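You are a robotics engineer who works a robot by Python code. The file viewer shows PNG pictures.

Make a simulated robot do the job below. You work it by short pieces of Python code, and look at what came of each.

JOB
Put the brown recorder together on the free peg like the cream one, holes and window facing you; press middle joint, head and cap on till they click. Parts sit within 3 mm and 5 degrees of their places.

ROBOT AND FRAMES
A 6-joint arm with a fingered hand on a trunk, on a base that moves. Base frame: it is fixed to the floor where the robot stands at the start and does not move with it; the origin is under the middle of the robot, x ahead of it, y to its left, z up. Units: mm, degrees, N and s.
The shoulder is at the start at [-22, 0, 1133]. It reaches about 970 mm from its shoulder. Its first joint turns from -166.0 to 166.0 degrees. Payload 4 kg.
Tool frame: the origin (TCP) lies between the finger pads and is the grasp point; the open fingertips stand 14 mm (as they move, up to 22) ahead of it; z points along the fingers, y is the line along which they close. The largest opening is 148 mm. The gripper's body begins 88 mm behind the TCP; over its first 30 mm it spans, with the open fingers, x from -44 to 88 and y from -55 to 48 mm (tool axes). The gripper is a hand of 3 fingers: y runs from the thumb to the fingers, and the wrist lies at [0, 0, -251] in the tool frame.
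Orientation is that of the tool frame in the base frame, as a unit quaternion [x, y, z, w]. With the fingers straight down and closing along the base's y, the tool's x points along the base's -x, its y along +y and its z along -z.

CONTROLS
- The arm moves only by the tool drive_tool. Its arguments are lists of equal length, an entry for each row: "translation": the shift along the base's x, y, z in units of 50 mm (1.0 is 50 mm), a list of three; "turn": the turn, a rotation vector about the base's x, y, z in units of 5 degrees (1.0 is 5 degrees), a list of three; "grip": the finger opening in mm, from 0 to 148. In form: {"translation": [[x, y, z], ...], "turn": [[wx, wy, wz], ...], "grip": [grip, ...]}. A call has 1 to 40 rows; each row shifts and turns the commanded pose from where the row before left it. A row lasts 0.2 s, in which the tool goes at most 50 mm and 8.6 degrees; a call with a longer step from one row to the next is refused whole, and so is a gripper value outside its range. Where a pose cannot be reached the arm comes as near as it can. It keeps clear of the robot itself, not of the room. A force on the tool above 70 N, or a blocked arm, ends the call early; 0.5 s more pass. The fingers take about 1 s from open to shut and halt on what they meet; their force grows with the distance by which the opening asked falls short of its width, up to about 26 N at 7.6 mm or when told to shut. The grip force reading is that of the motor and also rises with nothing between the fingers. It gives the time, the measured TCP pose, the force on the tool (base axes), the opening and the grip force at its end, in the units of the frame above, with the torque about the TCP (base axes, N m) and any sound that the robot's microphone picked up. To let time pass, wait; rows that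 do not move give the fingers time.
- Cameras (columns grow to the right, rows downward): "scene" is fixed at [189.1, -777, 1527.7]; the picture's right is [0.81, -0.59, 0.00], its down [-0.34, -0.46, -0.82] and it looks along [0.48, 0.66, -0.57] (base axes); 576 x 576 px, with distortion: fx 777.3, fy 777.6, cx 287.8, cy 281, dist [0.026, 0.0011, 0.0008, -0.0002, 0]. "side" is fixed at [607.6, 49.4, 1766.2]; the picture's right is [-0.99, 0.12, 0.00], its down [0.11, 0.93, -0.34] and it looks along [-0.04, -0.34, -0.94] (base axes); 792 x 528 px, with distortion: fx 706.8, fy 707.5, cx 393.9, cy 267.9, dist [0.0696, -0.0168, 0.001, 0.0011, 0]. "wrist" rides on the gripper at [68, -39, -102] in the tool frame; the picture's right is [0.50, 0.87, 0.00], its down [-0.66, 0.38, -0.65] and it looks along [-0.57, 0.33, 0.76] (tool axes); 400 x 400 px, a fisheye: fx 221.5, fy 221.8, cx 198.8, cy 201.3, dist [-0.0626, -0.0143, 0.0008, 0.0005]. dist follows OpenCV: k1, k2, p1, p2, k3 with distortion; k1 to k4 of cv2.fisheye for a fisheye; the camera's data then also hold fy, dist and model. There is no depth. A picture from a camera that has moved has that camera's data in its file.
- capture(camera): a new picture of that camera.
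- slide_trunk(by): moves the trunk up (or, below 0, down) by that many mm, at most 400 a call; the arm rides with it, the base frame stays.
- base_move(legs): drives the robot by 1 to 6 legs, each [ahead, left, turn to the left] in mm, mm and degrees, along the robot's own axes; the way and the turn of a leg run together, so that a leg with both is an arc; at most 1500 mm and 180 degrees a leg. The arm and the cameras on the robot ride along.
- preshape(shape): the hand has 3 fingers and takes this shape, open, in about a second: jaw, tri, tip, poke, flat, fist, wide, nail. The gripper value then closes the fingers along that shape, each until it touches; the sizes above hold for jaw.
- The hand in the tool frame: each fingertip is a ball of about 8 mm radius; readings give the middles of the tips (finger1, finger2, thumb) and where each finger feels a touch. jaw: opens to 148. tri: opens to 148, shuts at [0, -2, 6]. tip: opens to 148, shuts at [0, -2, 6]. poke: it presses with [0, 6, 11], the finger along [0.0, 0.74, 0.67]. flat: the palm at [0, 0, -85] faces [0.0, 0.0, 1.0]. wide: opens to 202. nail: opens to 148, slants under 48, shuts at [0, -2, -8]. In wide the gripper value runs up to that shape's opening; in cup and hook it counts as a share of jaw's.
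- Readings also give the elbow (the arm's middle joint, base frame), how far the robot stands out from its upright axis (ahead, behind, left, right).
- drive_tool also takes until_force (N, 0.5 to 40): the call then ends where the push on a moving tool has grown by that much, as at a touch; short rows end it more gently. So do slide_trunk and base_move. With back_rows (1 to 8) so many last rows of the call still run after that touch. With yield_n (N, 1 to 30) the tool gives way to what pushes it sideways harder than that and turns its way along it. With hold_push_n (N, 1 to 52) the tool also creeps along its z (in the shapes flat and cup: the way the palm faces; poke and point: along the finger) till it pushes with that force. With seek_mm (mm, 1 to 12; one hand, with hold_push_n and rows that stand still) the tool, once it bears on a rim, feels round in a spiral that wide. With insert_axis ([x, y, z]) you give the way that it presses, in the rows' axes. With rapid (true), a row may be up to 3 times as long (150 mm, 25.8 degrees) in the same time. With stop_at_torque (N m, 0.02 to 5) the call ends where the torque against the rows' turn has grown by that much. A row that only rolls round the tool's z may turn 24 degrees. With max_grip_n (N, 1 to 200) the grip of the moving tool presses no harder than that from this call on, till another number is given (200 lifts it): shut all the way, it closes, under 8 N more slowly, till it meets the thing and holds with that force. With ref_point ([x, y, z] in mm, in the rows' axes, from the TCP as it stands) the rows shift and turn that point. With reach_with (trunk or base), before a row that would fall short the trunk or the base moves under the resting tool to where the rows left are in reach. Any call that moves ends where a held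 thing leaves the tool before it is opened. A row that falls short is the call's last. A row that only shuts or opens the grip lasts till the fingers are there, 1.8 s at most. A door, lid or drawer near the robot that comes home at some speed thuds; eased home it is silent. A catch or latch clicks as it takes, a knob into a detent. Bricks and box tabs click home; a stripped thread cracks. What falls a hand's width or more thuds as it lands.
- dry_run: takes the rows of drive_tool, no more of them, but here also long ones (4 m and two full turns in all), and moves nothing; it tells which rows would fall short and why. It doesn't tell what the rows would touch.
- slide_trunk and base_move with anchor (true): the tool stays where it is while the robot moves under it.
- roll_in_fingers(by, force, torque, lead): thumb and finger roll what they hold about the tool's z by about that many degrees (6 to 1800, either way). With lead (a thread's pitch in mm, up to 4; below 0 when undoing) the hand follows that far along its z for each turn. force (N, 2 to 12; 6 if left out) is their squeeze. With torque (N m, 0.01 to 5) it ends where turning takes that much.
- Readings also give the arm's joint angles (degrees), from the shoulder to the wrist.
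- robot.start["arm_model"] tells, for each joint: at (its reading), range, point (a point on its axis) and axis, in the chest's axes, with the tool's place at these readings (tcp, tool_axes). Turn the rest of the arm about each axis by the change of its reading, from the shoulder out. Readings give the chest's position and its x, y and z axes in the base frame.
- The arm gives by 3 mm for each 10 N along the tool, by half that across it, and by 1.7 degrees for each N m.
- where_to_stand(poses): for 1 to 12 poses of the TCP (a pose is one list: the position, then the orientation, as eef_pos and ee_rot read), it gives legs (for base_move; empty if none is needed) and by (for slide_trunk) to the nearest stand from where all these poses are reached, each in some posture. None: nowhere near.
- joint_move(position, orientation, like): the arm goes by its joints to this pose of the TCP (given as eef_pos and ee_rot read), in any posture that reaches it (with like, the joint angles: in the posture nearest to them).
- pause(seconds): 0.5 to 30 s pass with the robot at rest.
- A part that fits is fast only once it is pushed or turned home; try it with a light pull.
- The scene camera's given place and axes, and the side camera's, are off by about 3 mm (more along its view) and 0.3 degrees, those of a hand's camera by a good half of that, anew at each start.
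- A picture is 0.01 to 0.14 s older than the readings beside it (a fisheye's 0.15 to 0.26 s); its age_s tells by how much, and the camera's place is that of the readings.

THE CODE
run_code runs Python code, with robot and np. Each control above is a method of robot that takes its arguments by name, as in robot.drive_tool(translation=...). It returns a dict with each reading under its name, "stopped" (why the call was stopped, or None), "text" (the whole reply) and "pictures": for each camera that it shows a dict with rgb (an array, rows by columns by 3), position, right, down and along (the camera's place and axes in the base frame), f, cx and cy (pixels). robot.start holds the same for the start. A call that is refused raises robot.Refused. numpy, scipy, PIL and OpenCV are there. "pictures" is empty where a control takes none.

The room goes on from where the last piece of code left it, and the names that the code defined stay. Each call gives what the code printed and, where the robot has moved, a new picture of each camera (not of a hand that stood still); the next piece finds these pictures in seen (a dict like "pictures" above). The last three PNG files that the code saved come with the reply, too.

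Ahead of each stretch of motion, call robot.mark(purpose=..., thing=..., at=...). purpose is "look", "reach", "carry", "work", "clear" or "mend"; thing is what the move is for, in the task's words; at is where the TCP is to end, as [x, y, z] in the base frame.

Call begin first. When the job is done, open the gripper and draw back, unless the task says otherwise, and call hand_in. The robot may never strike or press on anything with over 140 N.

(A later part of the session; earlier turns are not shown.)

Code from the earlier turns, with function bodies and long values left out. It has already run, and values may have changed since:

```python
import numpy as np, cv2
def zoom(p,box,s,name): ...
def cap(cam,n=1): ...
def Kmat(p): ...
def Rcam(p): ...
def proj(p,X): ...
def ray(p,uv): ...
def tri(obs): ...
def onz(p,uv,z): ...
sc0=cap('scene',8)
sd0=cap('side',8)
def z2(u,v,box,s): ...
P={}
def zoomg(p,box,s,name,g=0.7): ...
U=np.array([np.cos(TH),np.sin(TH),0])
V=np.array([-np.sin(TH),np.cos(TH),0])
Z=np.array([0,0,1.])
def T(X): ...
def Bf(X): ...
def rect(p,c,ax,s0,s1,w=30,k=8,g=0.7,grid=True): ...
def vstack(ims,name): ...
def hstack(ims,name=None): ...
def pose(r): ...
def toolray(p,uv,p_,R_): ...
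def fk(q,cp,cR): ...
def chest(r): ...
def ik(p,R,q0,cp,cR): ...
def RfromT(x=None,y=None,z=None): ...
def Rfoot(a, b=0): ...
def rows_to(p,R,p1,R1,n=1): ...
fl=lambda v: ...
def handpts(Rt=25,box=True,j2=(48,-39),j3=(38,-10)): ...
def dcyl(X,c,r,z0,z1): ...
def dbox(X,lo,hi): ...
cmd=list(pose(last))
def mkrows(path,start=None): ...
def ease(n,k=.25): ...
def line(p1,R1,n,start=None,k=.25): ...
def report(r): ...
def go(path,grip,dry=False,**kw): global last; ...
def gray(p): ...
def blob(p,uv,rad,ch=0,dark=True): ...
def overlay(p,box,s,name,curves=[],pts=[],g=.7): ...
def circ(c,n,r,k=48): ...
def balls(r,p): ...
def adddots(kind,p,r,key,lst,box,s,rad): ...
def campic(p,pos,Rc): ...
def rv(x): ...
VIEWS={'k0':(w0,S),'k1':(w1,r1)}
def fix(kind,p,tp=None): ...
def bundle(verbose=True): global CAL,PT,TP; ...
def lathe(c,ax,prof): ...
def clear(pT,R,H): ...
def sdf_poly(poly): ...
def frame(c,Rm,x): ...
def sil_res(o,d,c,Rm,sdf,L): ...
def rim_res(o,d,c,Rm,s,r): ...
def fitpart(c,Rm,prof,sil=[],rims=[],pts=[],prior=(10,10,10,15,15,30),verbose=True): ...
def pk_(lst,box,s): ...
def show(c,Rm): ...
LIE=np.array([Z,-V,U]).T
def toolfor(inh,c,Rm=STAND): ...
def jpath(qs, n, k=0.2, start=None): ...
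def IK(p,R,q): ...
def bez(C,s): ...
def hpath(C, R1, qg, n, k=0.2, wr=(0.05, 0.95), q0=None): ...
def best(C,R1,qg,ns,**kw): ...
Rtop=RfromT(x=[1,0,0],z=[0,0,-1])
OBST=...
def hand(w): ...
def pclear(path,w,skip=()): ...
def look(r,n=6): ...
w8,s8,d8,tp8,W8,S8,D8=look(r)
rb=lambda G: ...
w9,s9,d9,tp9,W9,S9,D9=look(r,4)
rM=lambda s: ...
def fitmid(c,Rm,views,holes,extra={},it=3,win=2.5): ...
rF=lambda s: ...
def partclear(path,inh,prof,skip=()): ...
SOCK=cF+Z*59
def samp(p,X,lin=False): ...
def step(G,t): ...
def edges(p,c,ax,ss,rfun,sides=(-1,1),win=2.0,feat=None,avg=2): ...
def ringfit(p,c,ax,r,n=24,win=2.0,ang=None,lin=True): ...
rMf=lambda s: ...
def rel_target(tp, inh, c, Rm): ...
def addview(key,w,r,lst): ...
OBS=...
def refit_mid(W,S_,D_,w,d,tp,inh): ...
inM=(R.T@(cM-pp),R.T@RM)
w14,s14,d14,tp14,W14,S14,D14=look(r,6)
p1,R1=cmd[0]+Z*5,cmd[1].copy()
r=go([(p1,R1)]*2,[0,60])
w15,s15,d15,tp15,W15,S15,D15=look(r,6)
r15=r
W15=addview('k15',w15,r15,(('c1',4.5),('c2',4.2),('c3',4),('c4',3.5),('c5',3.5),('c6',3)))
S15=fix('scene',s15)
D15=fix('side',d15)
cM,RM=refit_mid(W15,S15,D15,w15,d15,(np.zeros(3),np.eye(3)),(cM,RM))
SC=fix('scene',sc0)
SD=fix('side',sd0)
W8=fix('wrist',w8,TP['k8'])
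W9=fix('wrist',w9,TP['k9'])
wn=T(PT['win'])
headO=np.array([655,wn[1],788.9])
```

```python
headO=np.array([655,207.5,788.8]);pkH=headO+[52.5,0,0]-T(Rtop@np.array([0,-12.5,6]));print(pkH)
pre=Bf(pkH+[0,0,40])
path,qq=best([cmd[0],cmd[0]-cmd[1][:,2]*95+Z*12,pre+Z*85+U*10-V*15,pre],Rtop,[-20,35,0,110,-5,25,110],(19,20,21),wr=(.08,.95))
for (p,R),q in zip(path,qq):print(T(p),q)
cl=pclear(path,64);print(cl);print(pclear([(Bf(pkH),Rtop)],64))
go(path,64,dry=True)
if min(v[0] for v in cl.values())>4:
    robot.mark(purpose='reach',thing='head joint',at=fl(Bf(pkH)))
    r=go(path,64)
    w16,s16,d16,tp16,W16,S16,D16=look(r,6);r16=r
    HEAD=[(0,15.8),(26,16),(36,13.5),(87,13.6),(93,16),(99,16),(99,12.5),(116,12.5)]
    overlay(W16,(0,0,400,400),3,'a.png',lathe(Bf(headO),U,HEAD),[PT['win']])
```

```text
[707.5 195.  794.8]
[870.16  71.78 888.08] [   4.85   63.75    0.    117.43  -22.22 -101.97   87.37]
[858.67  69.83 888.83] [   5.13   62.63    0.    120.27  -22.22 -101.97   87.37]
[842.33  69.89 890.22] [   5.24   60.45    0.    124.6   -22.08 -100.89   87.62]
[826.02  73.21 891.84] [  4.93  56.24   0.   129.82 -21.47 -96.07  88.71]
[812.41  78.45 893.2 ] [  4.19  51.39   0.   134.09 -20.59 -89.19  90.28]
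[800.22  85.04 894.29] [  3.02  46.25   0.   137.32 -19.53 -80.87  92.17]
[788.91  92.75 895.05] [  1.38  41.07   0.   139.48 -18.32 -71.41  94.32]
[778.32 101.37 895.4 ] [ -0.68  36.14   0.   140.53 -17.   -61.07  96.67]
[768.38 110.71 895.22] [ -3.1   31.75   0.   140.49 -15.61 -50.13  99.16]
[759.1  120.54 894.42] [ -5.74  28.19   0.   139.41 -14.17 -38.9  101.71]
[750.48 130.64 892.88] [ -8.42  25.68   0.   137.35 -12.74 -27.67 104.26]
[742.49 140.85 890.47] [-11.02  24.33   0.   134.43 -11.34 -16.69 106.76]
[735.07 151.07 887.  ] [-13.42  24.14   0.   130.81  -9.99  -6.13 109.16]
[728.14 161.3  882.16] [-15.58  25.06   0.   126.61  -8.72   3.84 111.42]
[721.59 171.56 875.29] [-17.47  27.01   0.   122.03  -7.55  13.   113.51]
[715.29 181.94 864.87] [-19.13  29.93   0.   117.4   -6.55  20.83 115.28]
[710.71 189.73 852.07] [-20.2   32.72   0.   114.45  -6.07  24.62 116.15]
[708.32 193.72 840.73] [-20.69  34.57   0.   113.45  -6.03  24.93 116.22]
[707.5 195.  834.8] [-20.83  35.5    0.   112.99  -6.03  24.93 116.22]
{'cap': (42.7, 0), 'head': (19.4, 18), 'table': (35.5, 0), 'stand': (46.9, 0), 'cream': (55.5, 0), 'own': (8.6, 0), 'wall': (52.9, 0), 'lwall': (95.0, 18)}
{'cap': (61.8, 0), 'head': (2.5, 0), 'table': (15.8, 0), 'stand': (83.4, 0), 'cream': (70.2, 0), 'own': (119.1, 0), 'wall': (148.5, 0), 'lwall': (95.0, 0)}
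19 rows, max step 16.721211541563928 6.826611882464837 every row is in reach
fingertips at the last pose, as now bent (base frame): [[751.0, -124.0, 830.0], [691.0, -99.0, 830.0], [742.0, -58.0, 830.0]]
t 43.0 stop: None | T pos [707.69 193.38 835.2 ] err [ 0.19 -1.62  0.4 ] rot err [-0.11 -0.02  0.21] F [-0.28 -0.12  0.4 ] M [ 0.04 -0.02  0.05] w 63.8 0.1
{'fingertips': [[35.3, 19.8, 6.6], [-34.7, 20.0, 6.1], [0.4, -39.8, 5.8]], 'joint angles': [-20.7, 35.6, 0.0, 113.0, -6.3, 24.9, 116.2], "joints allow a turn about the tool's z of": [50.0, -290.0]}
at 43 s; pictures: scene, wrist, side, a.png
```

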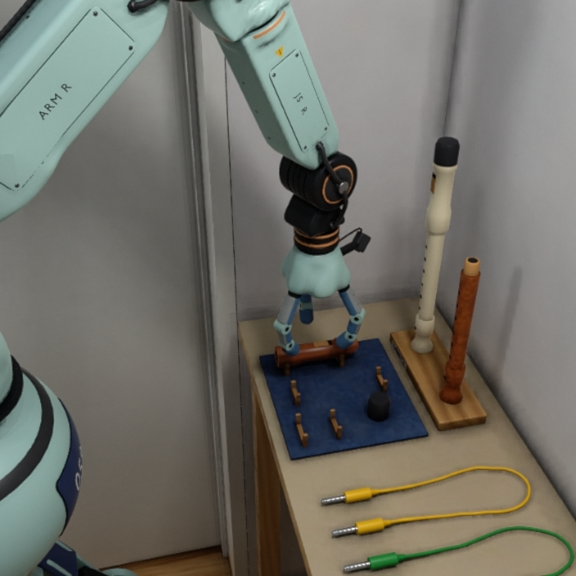

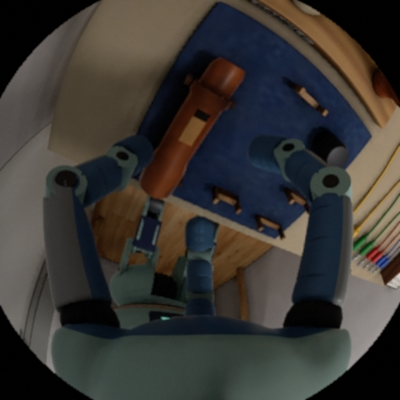

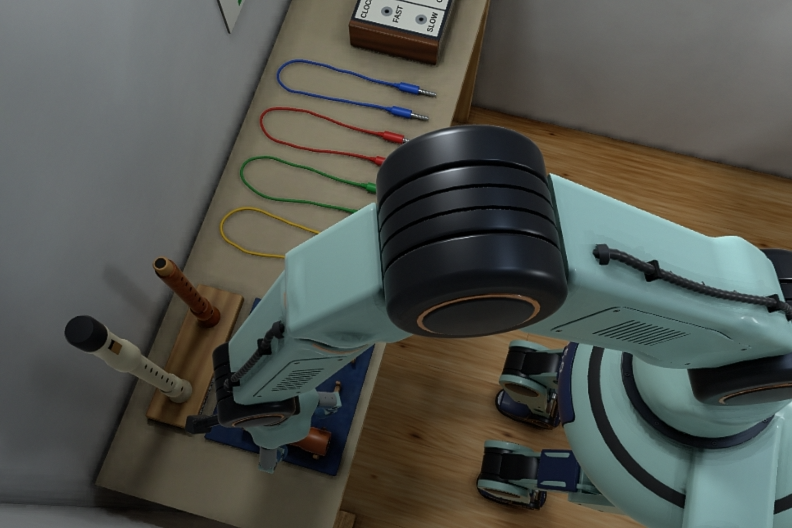

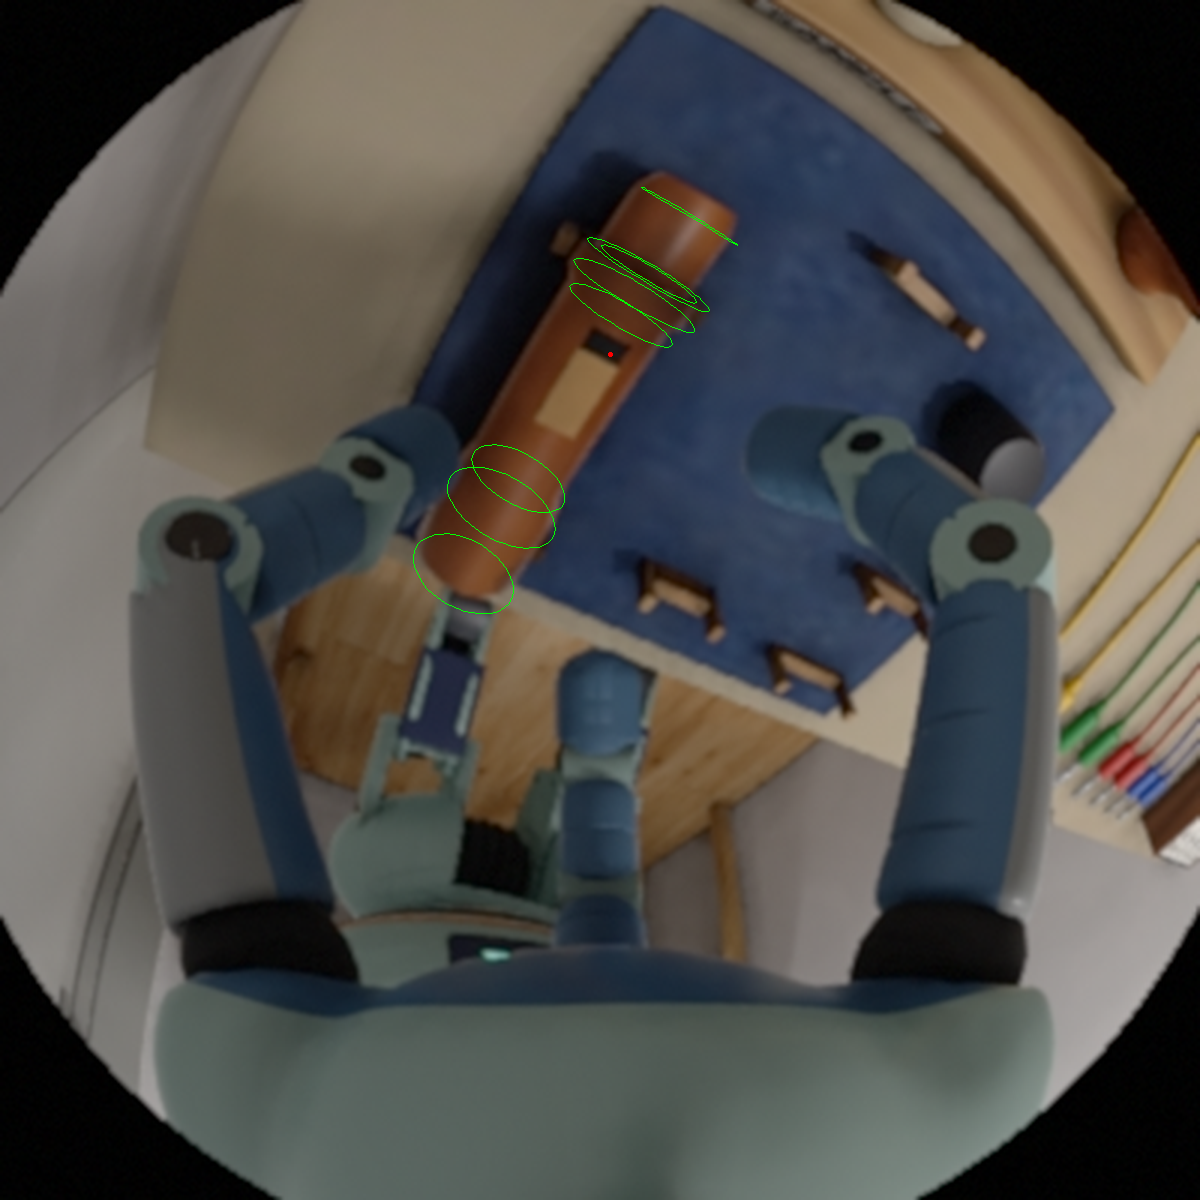

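```python
def winfeat(p,c,Rm,h=13.8,it=2,dbg=False):
    # edges of the light labium and the black window on the plane x=h -> pixels of their centres
    y0,s0=0.,0.
    for k in range(it):
        def prof(A_,B_):
            X=c+(np.stack([np.full_like(A_,h),A_,B_],-1))@Rm.T;return samp(p,X,True)
        t=np.arange(-4,4.01,.1)
        ys=[]
        for yy in(-5.4,5.4):
            Y,S_=np.meshgrid(y0+yy+t,s0+np.linspace(61,75,8),indexing='ij');ys.append(y0+yy+step(prof(Y,S_).mean(1),t)[0])
        ss=[]
        for sv in(57.7,78.3):
            S_,Y=np.meshgrid(s0+sv+t,y0+np.linspace(-3,3,5),indexing='ij');ss.append(s0+sv+step(prof(Y,S_).mean(1),t)[0])
        y0,s0=np.mean(ys),np.mean(ss)-68
    if dbg:print(np.round(ys,2),np.round(ss,2))
    return [proj(p,c+Rm@np.array([h,y0,s]))[0] for s in ss]
cH,RH=Bf(headO),LIE
for nm,p,raw in(('scene',SC,sc0),('side',SD,sd0),('wrist',W8,w8),('wrist',W9,w9),('wrist',W16,w16)):
    f=winfeat(p,cH,RH,dbg=True)
    for k,uv in zip(('labA','labB'),f):OBS.append((nm,raw,k,uv,.4 if nm!='scene' else .6))
P['labA']=cH+RH@[13.8,0,57.7];P['labB']=cH+RH@[13.8,0,78.3]
OBS+=[('wrist',w16,'matC',z2(1114,409,(0,0),3),.8),('wrist',w16,'matD',z2(660,4,(0,0),3),1.2),('wrist',w16,'win',z2(606,346,(0,0),3),.6)]
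VIEWS['k16']=(w16,r16);bundle(False);print(T(TP['k16'][0]-tp16[0]),T(PT['labA']),T(PT['labB']),T(PT['win']))
SC=fix('scene',sc0);SD=fix('side',sd0);W8=fix('wrist',w8,TP['k8']);W9=fix('wrist',w9,TP['k9']);W16=fix('wrist',w16,TP['k16'])
HEADP=[(0,0),(0,15.2),(1,15.8),(26,15.9),(36,13.3),(87,13.6),(93,15.8),(99,15.8),(99,12.4),(116,12.4),(123,10),(123,0)]
rH=lambda s:np.interp(s,[q[0]+1e-6*i for i,q in enumerate(HEADP)],[q[1] for q in HEADP])
ss=[20,42,50,60,70,82,106,112]
for nm,p in(('SC',SC),('SD',SD),('W8',W8),('W9',W9),('W16',W16)):
    E=edges(p,cH,U,ss,rH);print(nm,np.array([e[2] for e in E[0::2]]),np.array([e[2] for e in E[1::2]]))
vstack([rect(p,Bf(headO),U,-15,140,k=8,w=21) for p in(W16,SD)],'a.png')
```

```text
[-4.8  6. ] [56.46 77.15]
[-4.52  5.49] [57.15 77.08]
[-4.52  5.72] [56.94 77.48]
[-8.3   5.79] [56.96 77.5 ]
[-6.15  3.5 ] [58.83 78.57]
[-0.97 -0.7   0.51] [712.36 207.8  802.37] [732.59 207.84 802.36] [735.62 207.55 801.13]
SC [ 0.19  0.05  0.19  0.1   0.11 -0.16  0.19 -0.09] [-1.62 -1.63 -1.62 -1.62 -1.63 -1.63 -1.64 -1.64]
SD [0.65 0.5  0.85 0.34 0.64 0.2  0.4  0.74] [-0.45 -0.37 -0.41 -0.35 -0.71 -0.75 -0.61 -0.72]
W8 [0.6  0.5  0.49 0.49 0.44 0.25 0.3  0.3 ] [ 1.73 -0.59 -0.55 -0.78 -0.89 -1.07 -0.69 -0.59]
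W9 [-0.45 -0.46 -0.56 -0.56 -0.65 -0.7  -0.51 -0.55] [-0.62  0.41  0.51  0.4   0.12 -0.04  0.06  0.06]
W16 [-1.47  0.5   0.45  0.39  0.29  0.15  0.5   0.56] [-1.21 -1.16 -1.25 -1.3  -1.39 -1.45 -1.42 -1.46]
at 43 s; pictures: a.png
```

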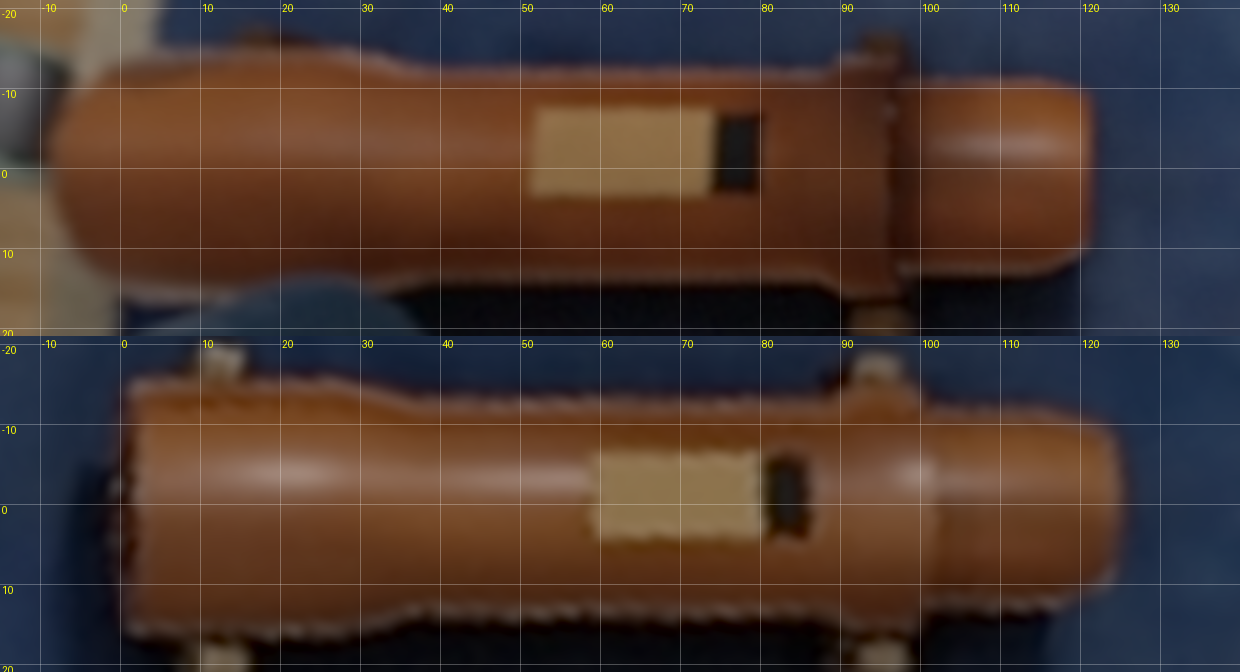

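```python
OBS[:]=[o for o in OBS if not(o[1] is w9 and o[2] in('labA','labB'))];bundle(False)
print(T(TP['k16'][0]),T(PT['labA']),T(PT['labB']))
headO=np.array([655,208.1,788.7]);pkH=headO+[52.5,0,0]-T(Rtop@np.array([0,-12.5,6]))
p1=cmd[0]+(Bf(pkH)-TP['k16'][0])
path=line(p1,cmd[1],5)
r=go(path+[path[-1]]*4,[64]*5+[0]*4)
w17,s17,d17,tp17,W17,S17,D17=look(r,6);r17=r
overlay(W17,(100,20,340,290),5,'a.png',lathe(Bf(headO),U,HEAD),[PT['labA'],PT['labB']])
overlay(S17,(255,310,385,390),10,'b.png',lathe(Bf(headO),U,HEAD))
```

```text
[706.66 192.48 835.72] [712.02 207.48 801.77] [732.26 207.49 801.62]
t 46.9 stop: None | T pos [707.85 198.44 795.3 ] err [-0.48  0.32  1.52] rot err [-0.09 -0.13  0.21] F [-0.85 -1.33  0.1 ] M [-0.03  0.01 -0.01] w 28.2 23.1
{'mean force': [-0.39, -0.89, 0.17], 'fingertips': [[13.7, 8.0, 5.9], [-8.8, 7.9, 7.2], [0.7, -31.8, 5.5]], 'touch': [[12.3, 1.7, 7.2], [-9.0, 1.0, 6.9], [-0.1, -25.8, 7.5]], 'joint angles': [-20.8, 41.2, 0.0, 111.4, -7.5, 20.8, 117.6], "joints allow a turn about the tool's z of": [50.0, -290.0]}
at 47 s; pictures: scene, wrist, side, a.png, b.png
```

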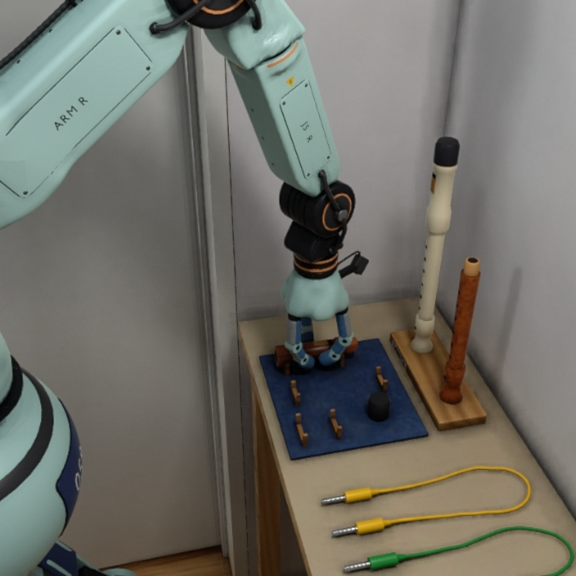

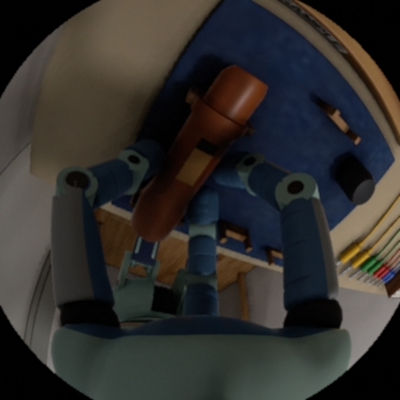

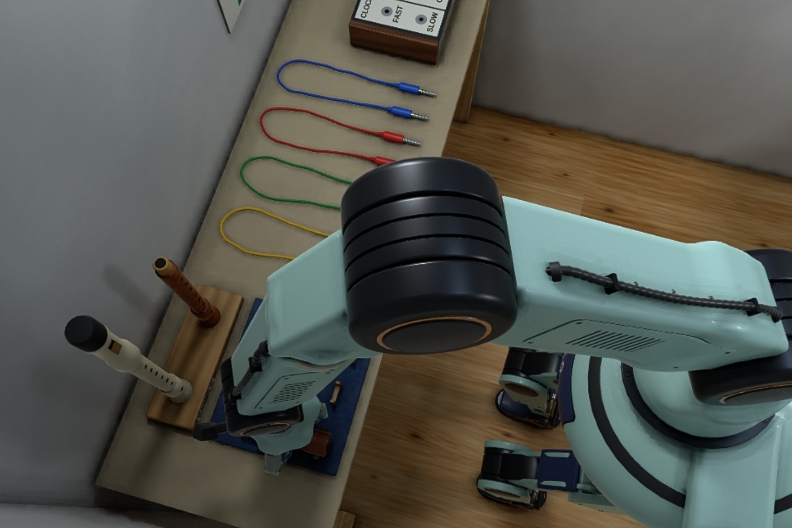

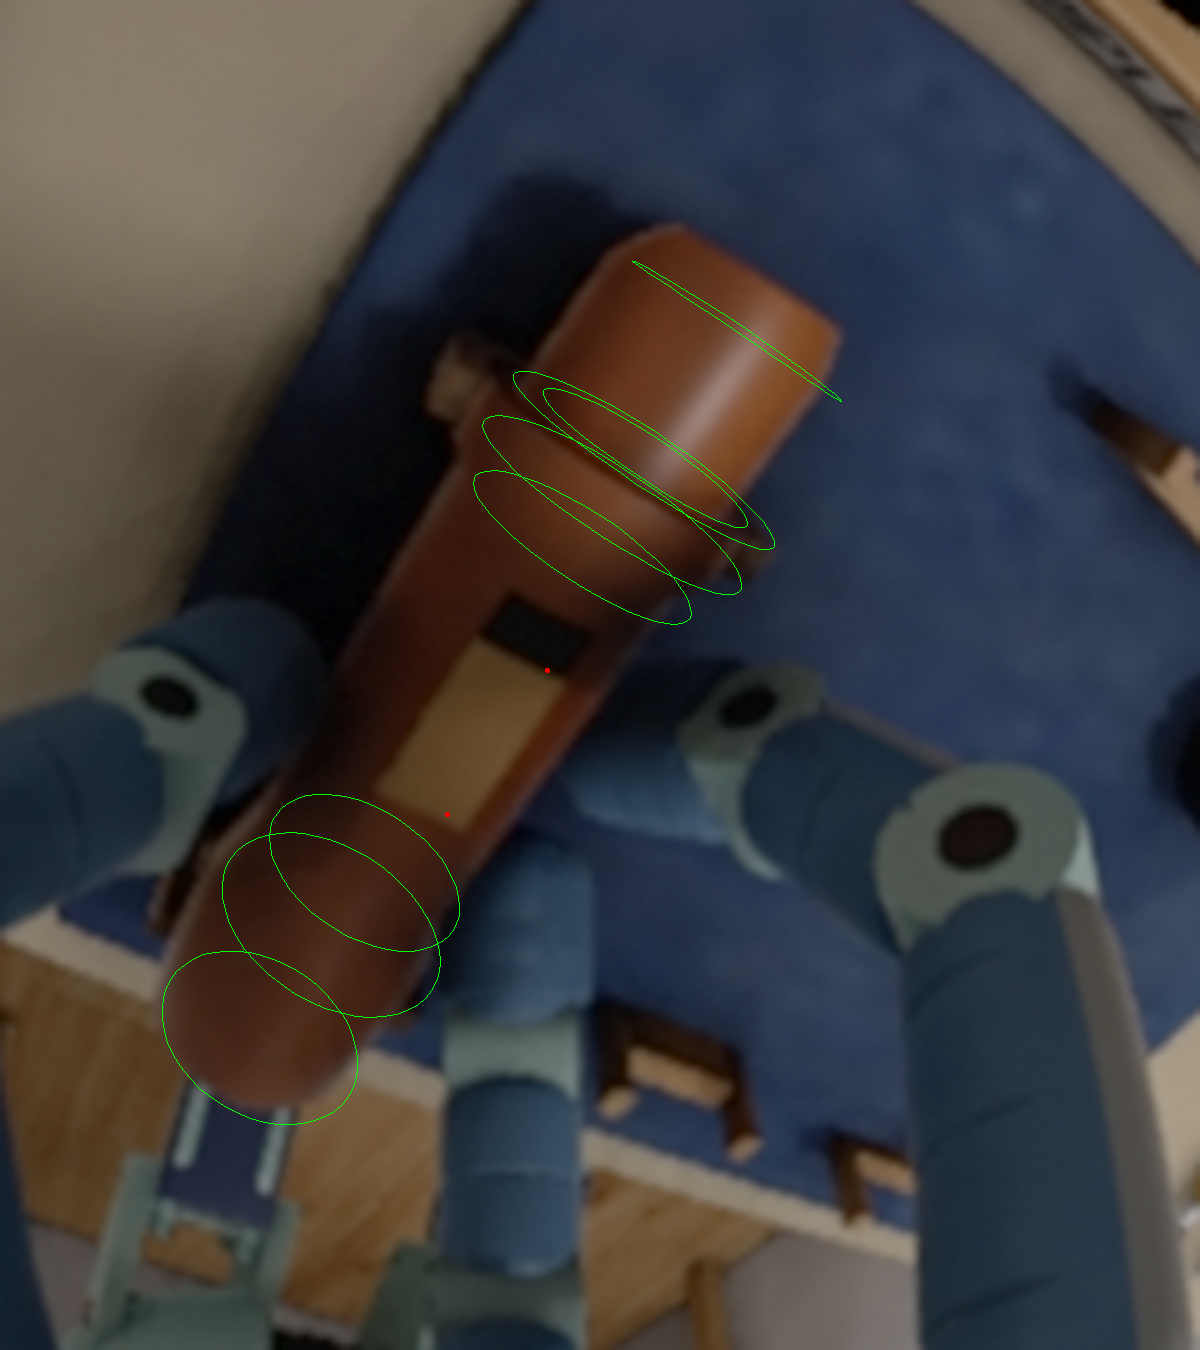

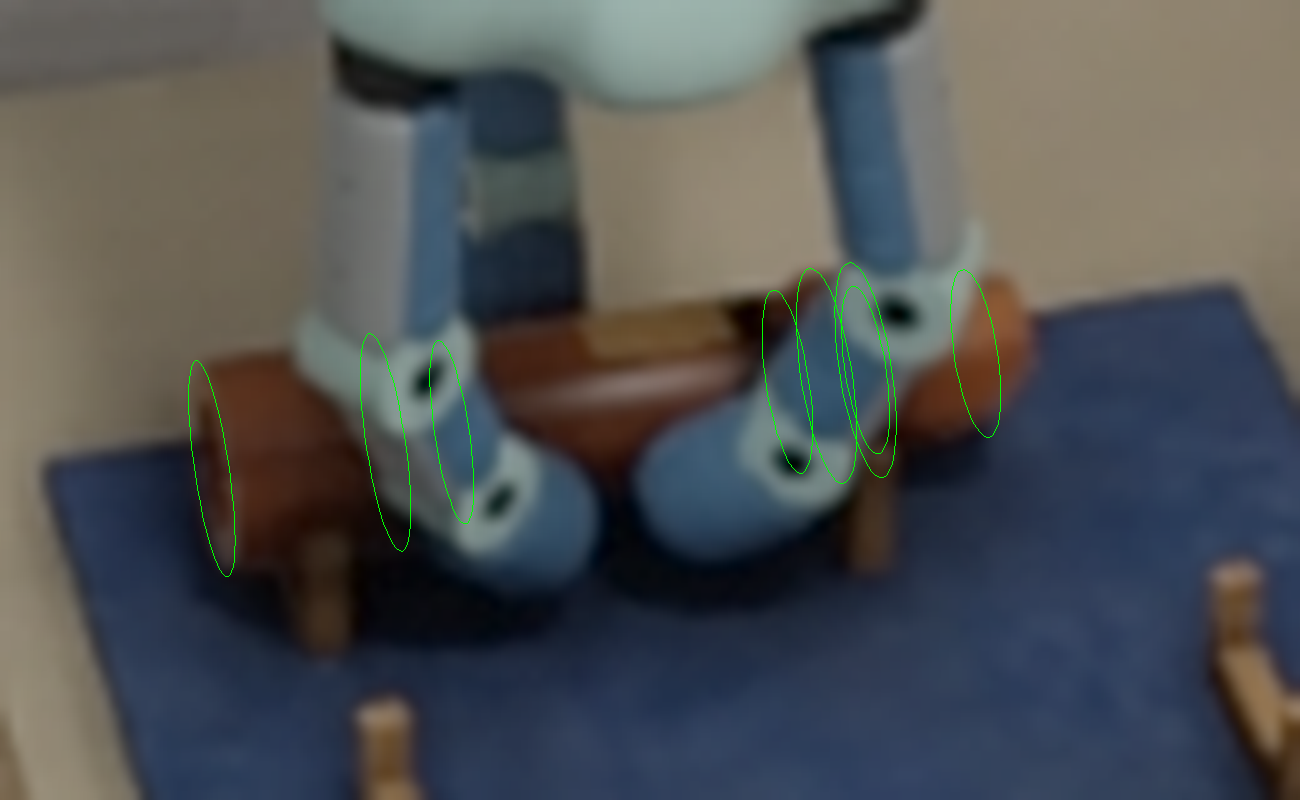

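```python
LABS=(57.1,77.35);LABH=13.3
def winfeat(p,c,Rm,h=LABH,it=3,dbg=False,w0=4):
    y0,s0=0.,0.
    for k in range(it):
        def prof(A_,B_):
            X=c+(np.stack([np.full_like(A_,h),A_,B_],-1))@Rm.T;return samp(p,X,True)
        t=np.arange(-w0,w0+.01,.1) if k==0 else np.arange(-2.5,2.51,.1);ys=[];ss=[]
        for yy in(-5.2,5.2):
            Y,S_=np.meshgrid(y0+yy+t,s0+np.linspace(61,73,8),indexing='ij');ys.append(y0+yy+step(prof(Y,S_).mean(1)[:,1:2],t)[0])
        for sv in LABS:
            S_,Y=np.meshgrid(s0+sv+t,y0+np.linspace(-2.5,2.5,5),indexing='ij');ss.append(s0+sv+step(prof(Y,S_).mean(1)[:,1:2],t)[0])
        y0,s0=np.mean(ys),np.mean(ss)-np.mean(LABS)
    if dbg:print(np.round(ys,2),np.round(ss,2))
    return [proj(p,c+Rm@np.array([h,y0,s]))[0] for s in ss]
def fithead(c,Rm,views,wins,it=3,win=2.5,rims=[],prior=(10,10,10,15,15,30)):
    for k in range(it):
        sil=[(p,[e[3] for e in edges(p,c,Rm[:,2],ss,rH,sides=sides,win=win if k==0 else 1.5)],sg) for p,ss,sides,sg in views];pts=[]
        for p,sg in wins:
            for s,uv in zip(LABS,winfeat(p,c,Rm,dbg=k==it-1)):pts.append((p,uv,(LABH,0,s),sg))
        rr=[(p,ringfit(p,c+Rm[:,2]*s,Rm[:,2],r_,ang=ang,win=1.5),s,r_,sg) for p,s,r_,ang,sg in rims]
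        c,Rm=fitpart(c,Rm,HEADP,sil=sil,pts=pts,rims=rr,verbose=k==it-1,prior=prior)
    return c,Rm
HEADP=[(0,0),(0,15.1),(1,15.7),(26,15.8),(36,13.2),(87,13.4),(93,15.7),(99,15.7),(99,12.3),(116,12.3),(123,10),(123,0)]
cH,RH=fithead(Bf(headO+[.3,2.2,0]),LIE,[(W17,[8,16,22,68,76,83,106,112],(-1,1),.4)],[(W17,.3)],prior=(3,3,1.2,1.5,1.5,10))
show(cH,RH);pp,R=tp17;inH=(R.T@(cH-pp),R.T@RH);print(inH)
overlay(W17,(100,20,340,290),5,'a.png',lathe(cH,RH[:,2],HEAD),[cH+RH@[LABH,0,s] for s in LABS])
S16=fix('scene',s16);D16=fix('side',d16)
ts=blob(s16,proj(S16,cM+RM[:,2]*167)[0],6);td=blob(d16,proj(D16,cM+RM[:,2]*167)[0],7.2);MTOP,e=tri([(S16,ts),(D16,td)]);print(T(MTOP),e,T(cM+RM[:,2]*167))
SEAT=cM+RM[:,2]*151.5;SEAT[:2]=MTOP[:2]
pS,RS=toolfor(inH,SEAT);print(T(pS),T(RS[:,2]));pH=pS+Z*(17+10)
del OBST['head']
path,qq=best([cmd[0],cmd[0]+Z*230-V*10,pH+Z*55-U*60+V*10,pH],RS,[0,35,0,125,0,-80,90],(20,21,22),wr=(.1,.93))
for (p,R),q in zip(path,qq):print(T(p),T(p+R@inH[0]),q)
print(pclear(path,28));print(partclear(path,inH,HEADP));go(path,0,dry=True)
```

```text
[-4.95  5.04] [57.06 77.36]
[-0.1  0.  -0.  -1.3  0.2  0.9 -0.4  0.2 -0.1  0.3 -0.1 -1.1  0.2  0.2  0.2  0. ]
[ 0.  -0.1]
[-0.1  0. ]
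sd [0.56 0.34 0.84 0.89 0.79 0.26]
origin [654.12 210.84 789.24] axis [ 1.   -0.   -0.01] hole dir [ 0.01 -0.02  1.  ]
(array([-53.71, -12.62,   5.92]), array([[ 0.01, -0.01,  1.  ],
       [ 0.02,  1.  ,  0.01],
       [-1.  ,  0.02,  0.01]]))
[ 875.56   83.54 1003.39] [array([-0.05,  0.02]), array([-0.05, -0.03])] [ 874.94   83.74 1002.81]
[ 868.71   71.41 1041.02] [ 1.   -0.02  0.01]
[708.36 197.81 800.19] [654.7  210.46 793.95] [-20.95  40.2    0.   111.98  -7.21  20.88 117.61]
[708.57 197.06 812.76] [655.01 209.8  805.87] [-20.93  38.22   0.   113.14  -7.21  20.88 117.61]
[709.27 195.54 831.43] [655.9  208.48 823.49] [-20.83  35.27   0.   114.76  -7.21  20.88 117.61]
[710.96 192.78 856.01] [657.93 206.13 846.56] [-20.59  31.39   0.   116.73  -7.21  20.88 117.61]
[713.78 188.85 882.1 ] [661.33 202.79 870.59] [-20.12  27.16   0.   118.93  -7.1   20.21 117.41]
[717.54 184.12 906.64] [665.96 198.78 892.36] [-19.38  22.94   0.   121.6   -6.75  17.97 116.77]
[722.1  178.75 929.43] [671.81 194.25 911.83] [-18.44  18.87   0.   124.59  -6.19  14.39 115.74]
[727.38 172.83 950.52] [678.87 189.28 929.19] [-17.36  15.12   0.   127.77  -5.45   9.66 114.38]
[733.33 166.44 970.02] [687.15 183.88 944.7 ] [-16.22  11.82   0.   130.99  -4.56   3.96 112.74]
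[739.94 159.61 988.11] [696.68 178.04 958.66] [-15.08   9.11   0.   134.16  -3.54  -2.59 110.85]
[ 747.22  152.36 1004.9 ] [707.5  171.68 971.32] [-13.99   7.12   0.   137.16  -2.39  -9.9  108.74]
[ 755.22  144.68 1020.47] [719.67 164.71 982.87] [-13.     5.99   0.   139.88  -1.14 -17.91 106.44]
[ 763.99  136.59 1034.8 ] [733.19 157.02 993.42] [-12.15   5.81   0.   142.2    0.21 -26.54 103.95]
[ 773.6   128.1  1047.83] [ 748.09  148.54 1002.99] [-11.45   6.67   0.   144.     1.64 -35.7  101.31]
[ 784.13  119.25 1059.38] [ 764.35  139.2  1011.53] [-10.91   8.6    0.   145.14   3.13 -45.23  98.57]
[ 795.66  110.11 1069.2 ] [ 781.94  129.02 1018.87] [-10.47  11.56   0.   145.49   4.65 -54.93  95.77]
[ 808.4   100.74 1076.89] [ 800.9   118.05 1024.71] [-10.07  15.43   0.   144.92   6.15 -64.49  93.02]
[ 822.81   91.19 1081.81] [ 821.47  106.45 1028.48] [ -9.61  20.07   0.   143.25   7.56 -73.51  90.42]
[ 838.53   82.26 1082.55] [ 842.35   95.52 1028.81] [ -9.01  24.77   0.   140.55   8.66 -80.53  88.4 ]
[ 853.27   75.69 1078.42] [ 859.65   87.95 1024.69] [ -8.36  28.15   0.   137.66   9.12 -83.49  87.55]
[ 863.78   72.42 1072.12] [ 870.55   84.59 1018.41] [ -7.89  29.95   0.   135.61   9.13 -83.55  87.53]
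[ 868.71   71.41 1068.02] [ 875.56   83.54 1014.31] [ -7.72  30.92   0.   134.6    9.13 -83.55  87.53]
{'cap': (72.5, 0), 'table': (21.0, 0), 'stand': (94.0, 0), 'cream': (54.6, 21), 'own': (28.3, 21), 'wall': (61.8, 21), 'lwall': (92.8, 0)}
{'cap': (94.8, 1), 'table': (12.7, 0), 'stand': (63.6, 0), 'cream': (54.2, 10), 'own': (10.5, 21), 'wall': (53.6, 21), 'lwall': (133.9, 0)}
22 rows, max step 26.535769499516643 6.920786497405106 every row is in reach
fingertips at the last pose, as now bent (base frame): [[831.0, -279.0, 1083.0], [832.0, -280.0, 1061.0], [847.0, -243.0, 1069.0]]
at 47 s; pictures: scene, wrist, side, a.png
```

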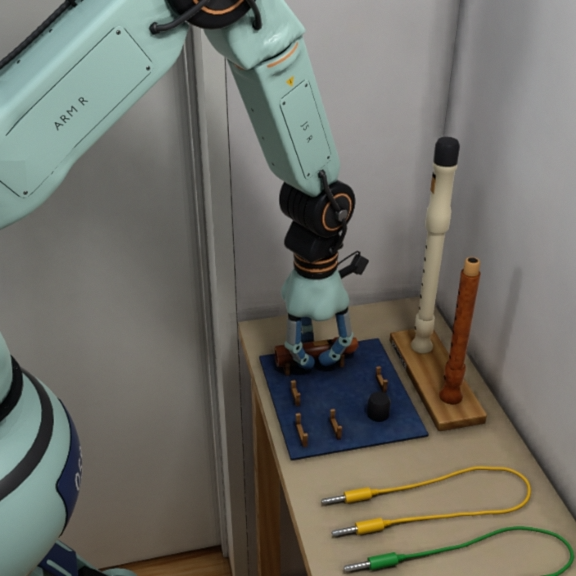

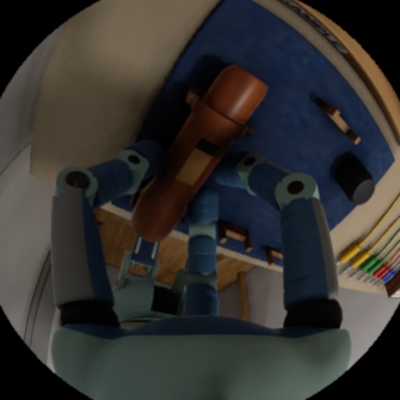

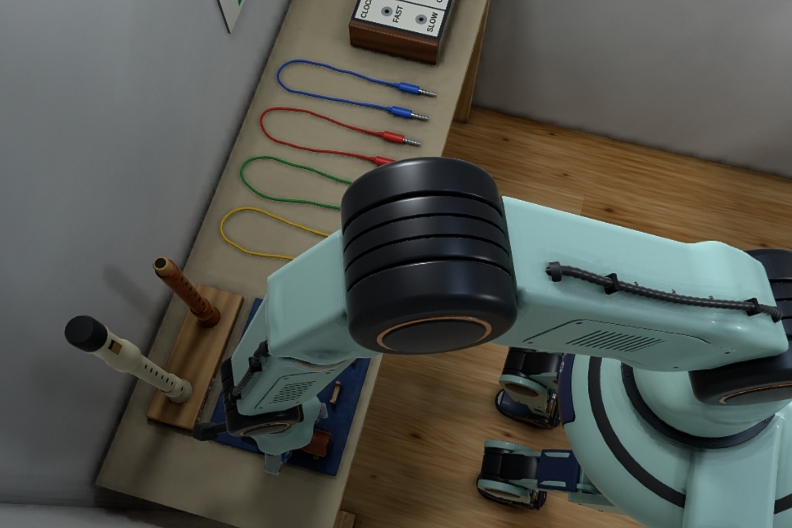

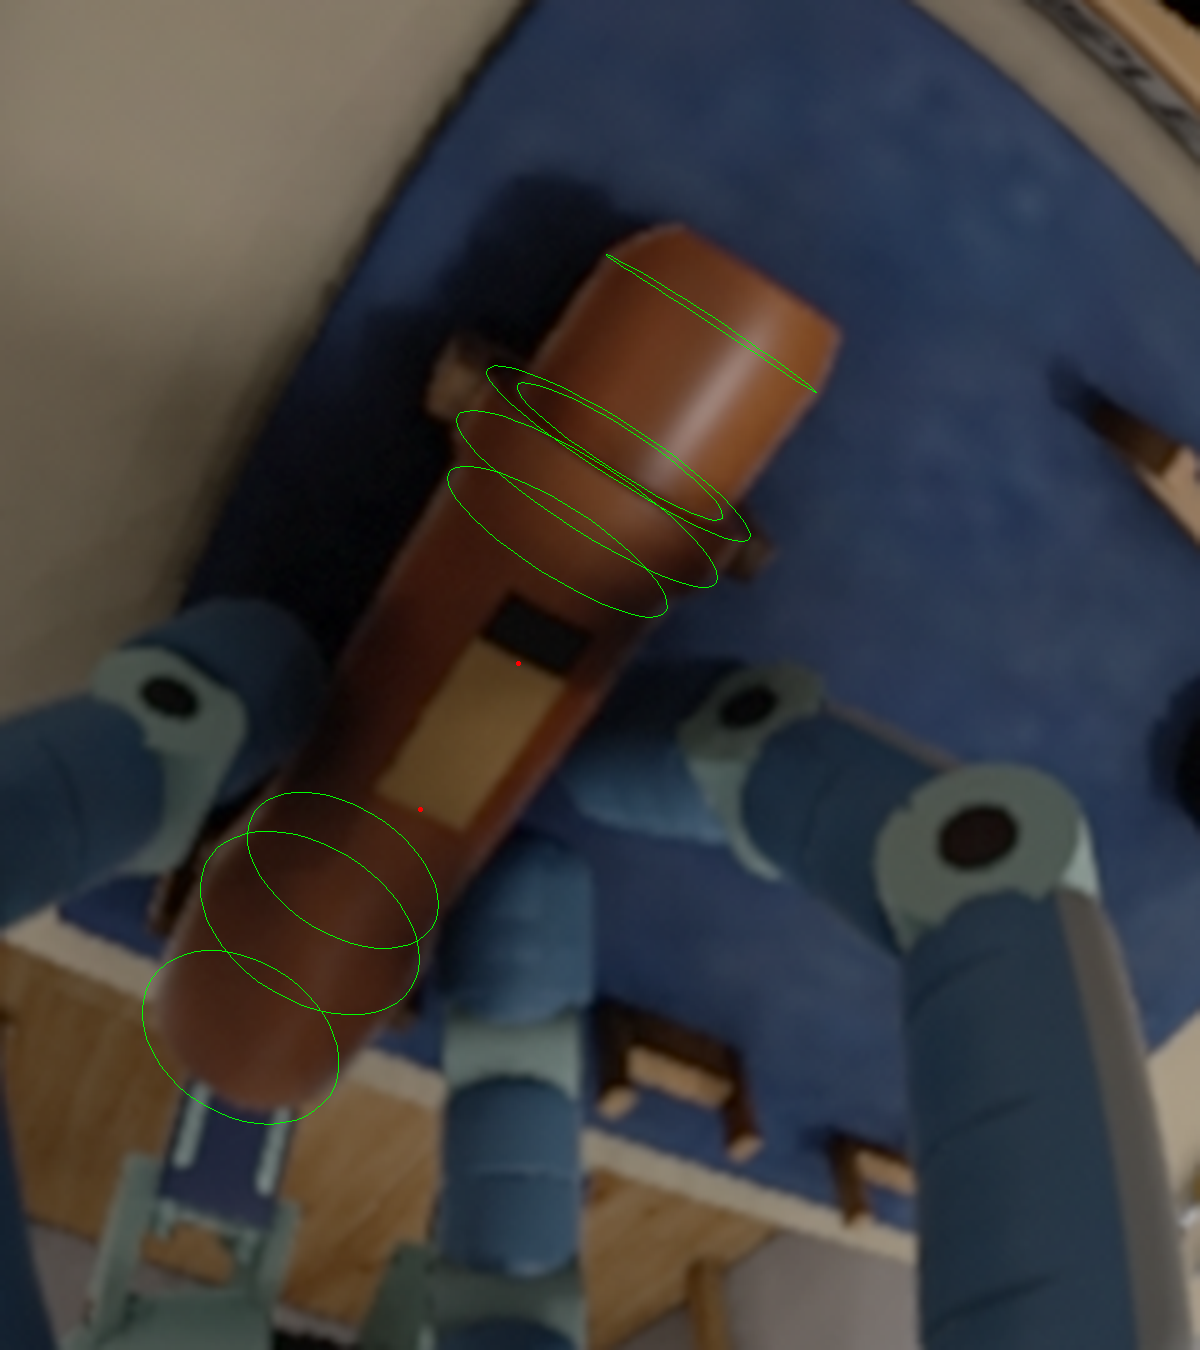

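```python
path,qq=best([cmd[0],cmd[0]+Z*215-V*12+U*8,pH+Z*55-U*32+V*5,pH],RS,[0,35,0,125,0,-80,90],(20,21,22),wr=(.14,.97))
print(qq[:,3].max(),np.abs(qq[:,5]).min())
c1=pclear(path,28);c2=partclear(path,inH,HEADP);print(c1,c2);go(path,0,dry=True)
if min(v[0] for v in list(c1.values())+list(c2.values()))>8:
    robot.mark(purpose='carry',thing='head joint',at=fl(pS))
    r=go(path,0)
    w18,s18,d18,tp18,W18,S18,D18=look(r,6);r18=r
    c18,R18=tp18[0]+tp18[1]@inH[0],tp18[1]@inH[1];show(c18,R18)
    vstack([rect(p,np.r_[MTOP[:2],0],Z,900,1160,k=6,w=22) for p in(W18,S18,D18)],'a.png')
    zoomg(w18,(0,0,400,400),3,'b.png')
```

```text
142.18011550595295 2.833525999207062
{'cap': (72.5, 0), 'table': (21.8, 0), 'stand': (94.1, 0), 'cream': (54.6, 19), 'own': (28.3, 19), 'wall': (61.8, 19), 'lwall': (93.0, 0)} {'cap': (94.5, 1), 'table': (13.6, 0), 'stand': (63.4, 0), 'cream': (43.4, 9), 'own': (10.5, 19), 'wall': (53.6, 19), 'lwall': (134.0, 0)}
20 rows, max step 28.904660431585437 7.723459790224453 every row is in reach
fingertips at the last pose, as now bent (base frame): [[831.0, -279.0, 1082.0], [832.0, -280.0, 1060.0], [847.0, -243.0, 1069.0]]
t 51.4 stop: None | T pos [ 869.19   69.29 1069.6 ] err [ 0.48 -2.12  1.58] rot err [-0.2   0.16 -0.1 ] F [-0.18 -0.08 -0.2 ] M [-0.03 -0.    0.01] w 27.5 26.2
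{'fingertips': [[6.1, 6.0, 3.3], [-3.1, 6.8, 3.0], [0.2, -30.1, 4.8]], 'touch': [None, None, [0.3, -25.2, 6.9]], 'joint angles': [-7.5, 30.9, 0.0, 134.5, 9.0, -83.3, 87.3], "joints allow a turn about the tool's z of": [80.0, -260.0]}
origin [ 875.91   81.23 1015.83] axis [0. 0. 1.] hole dir [-1.  0.  0.]
at 51 s; pictures: scene, wrist, side, a.png, b.png
```

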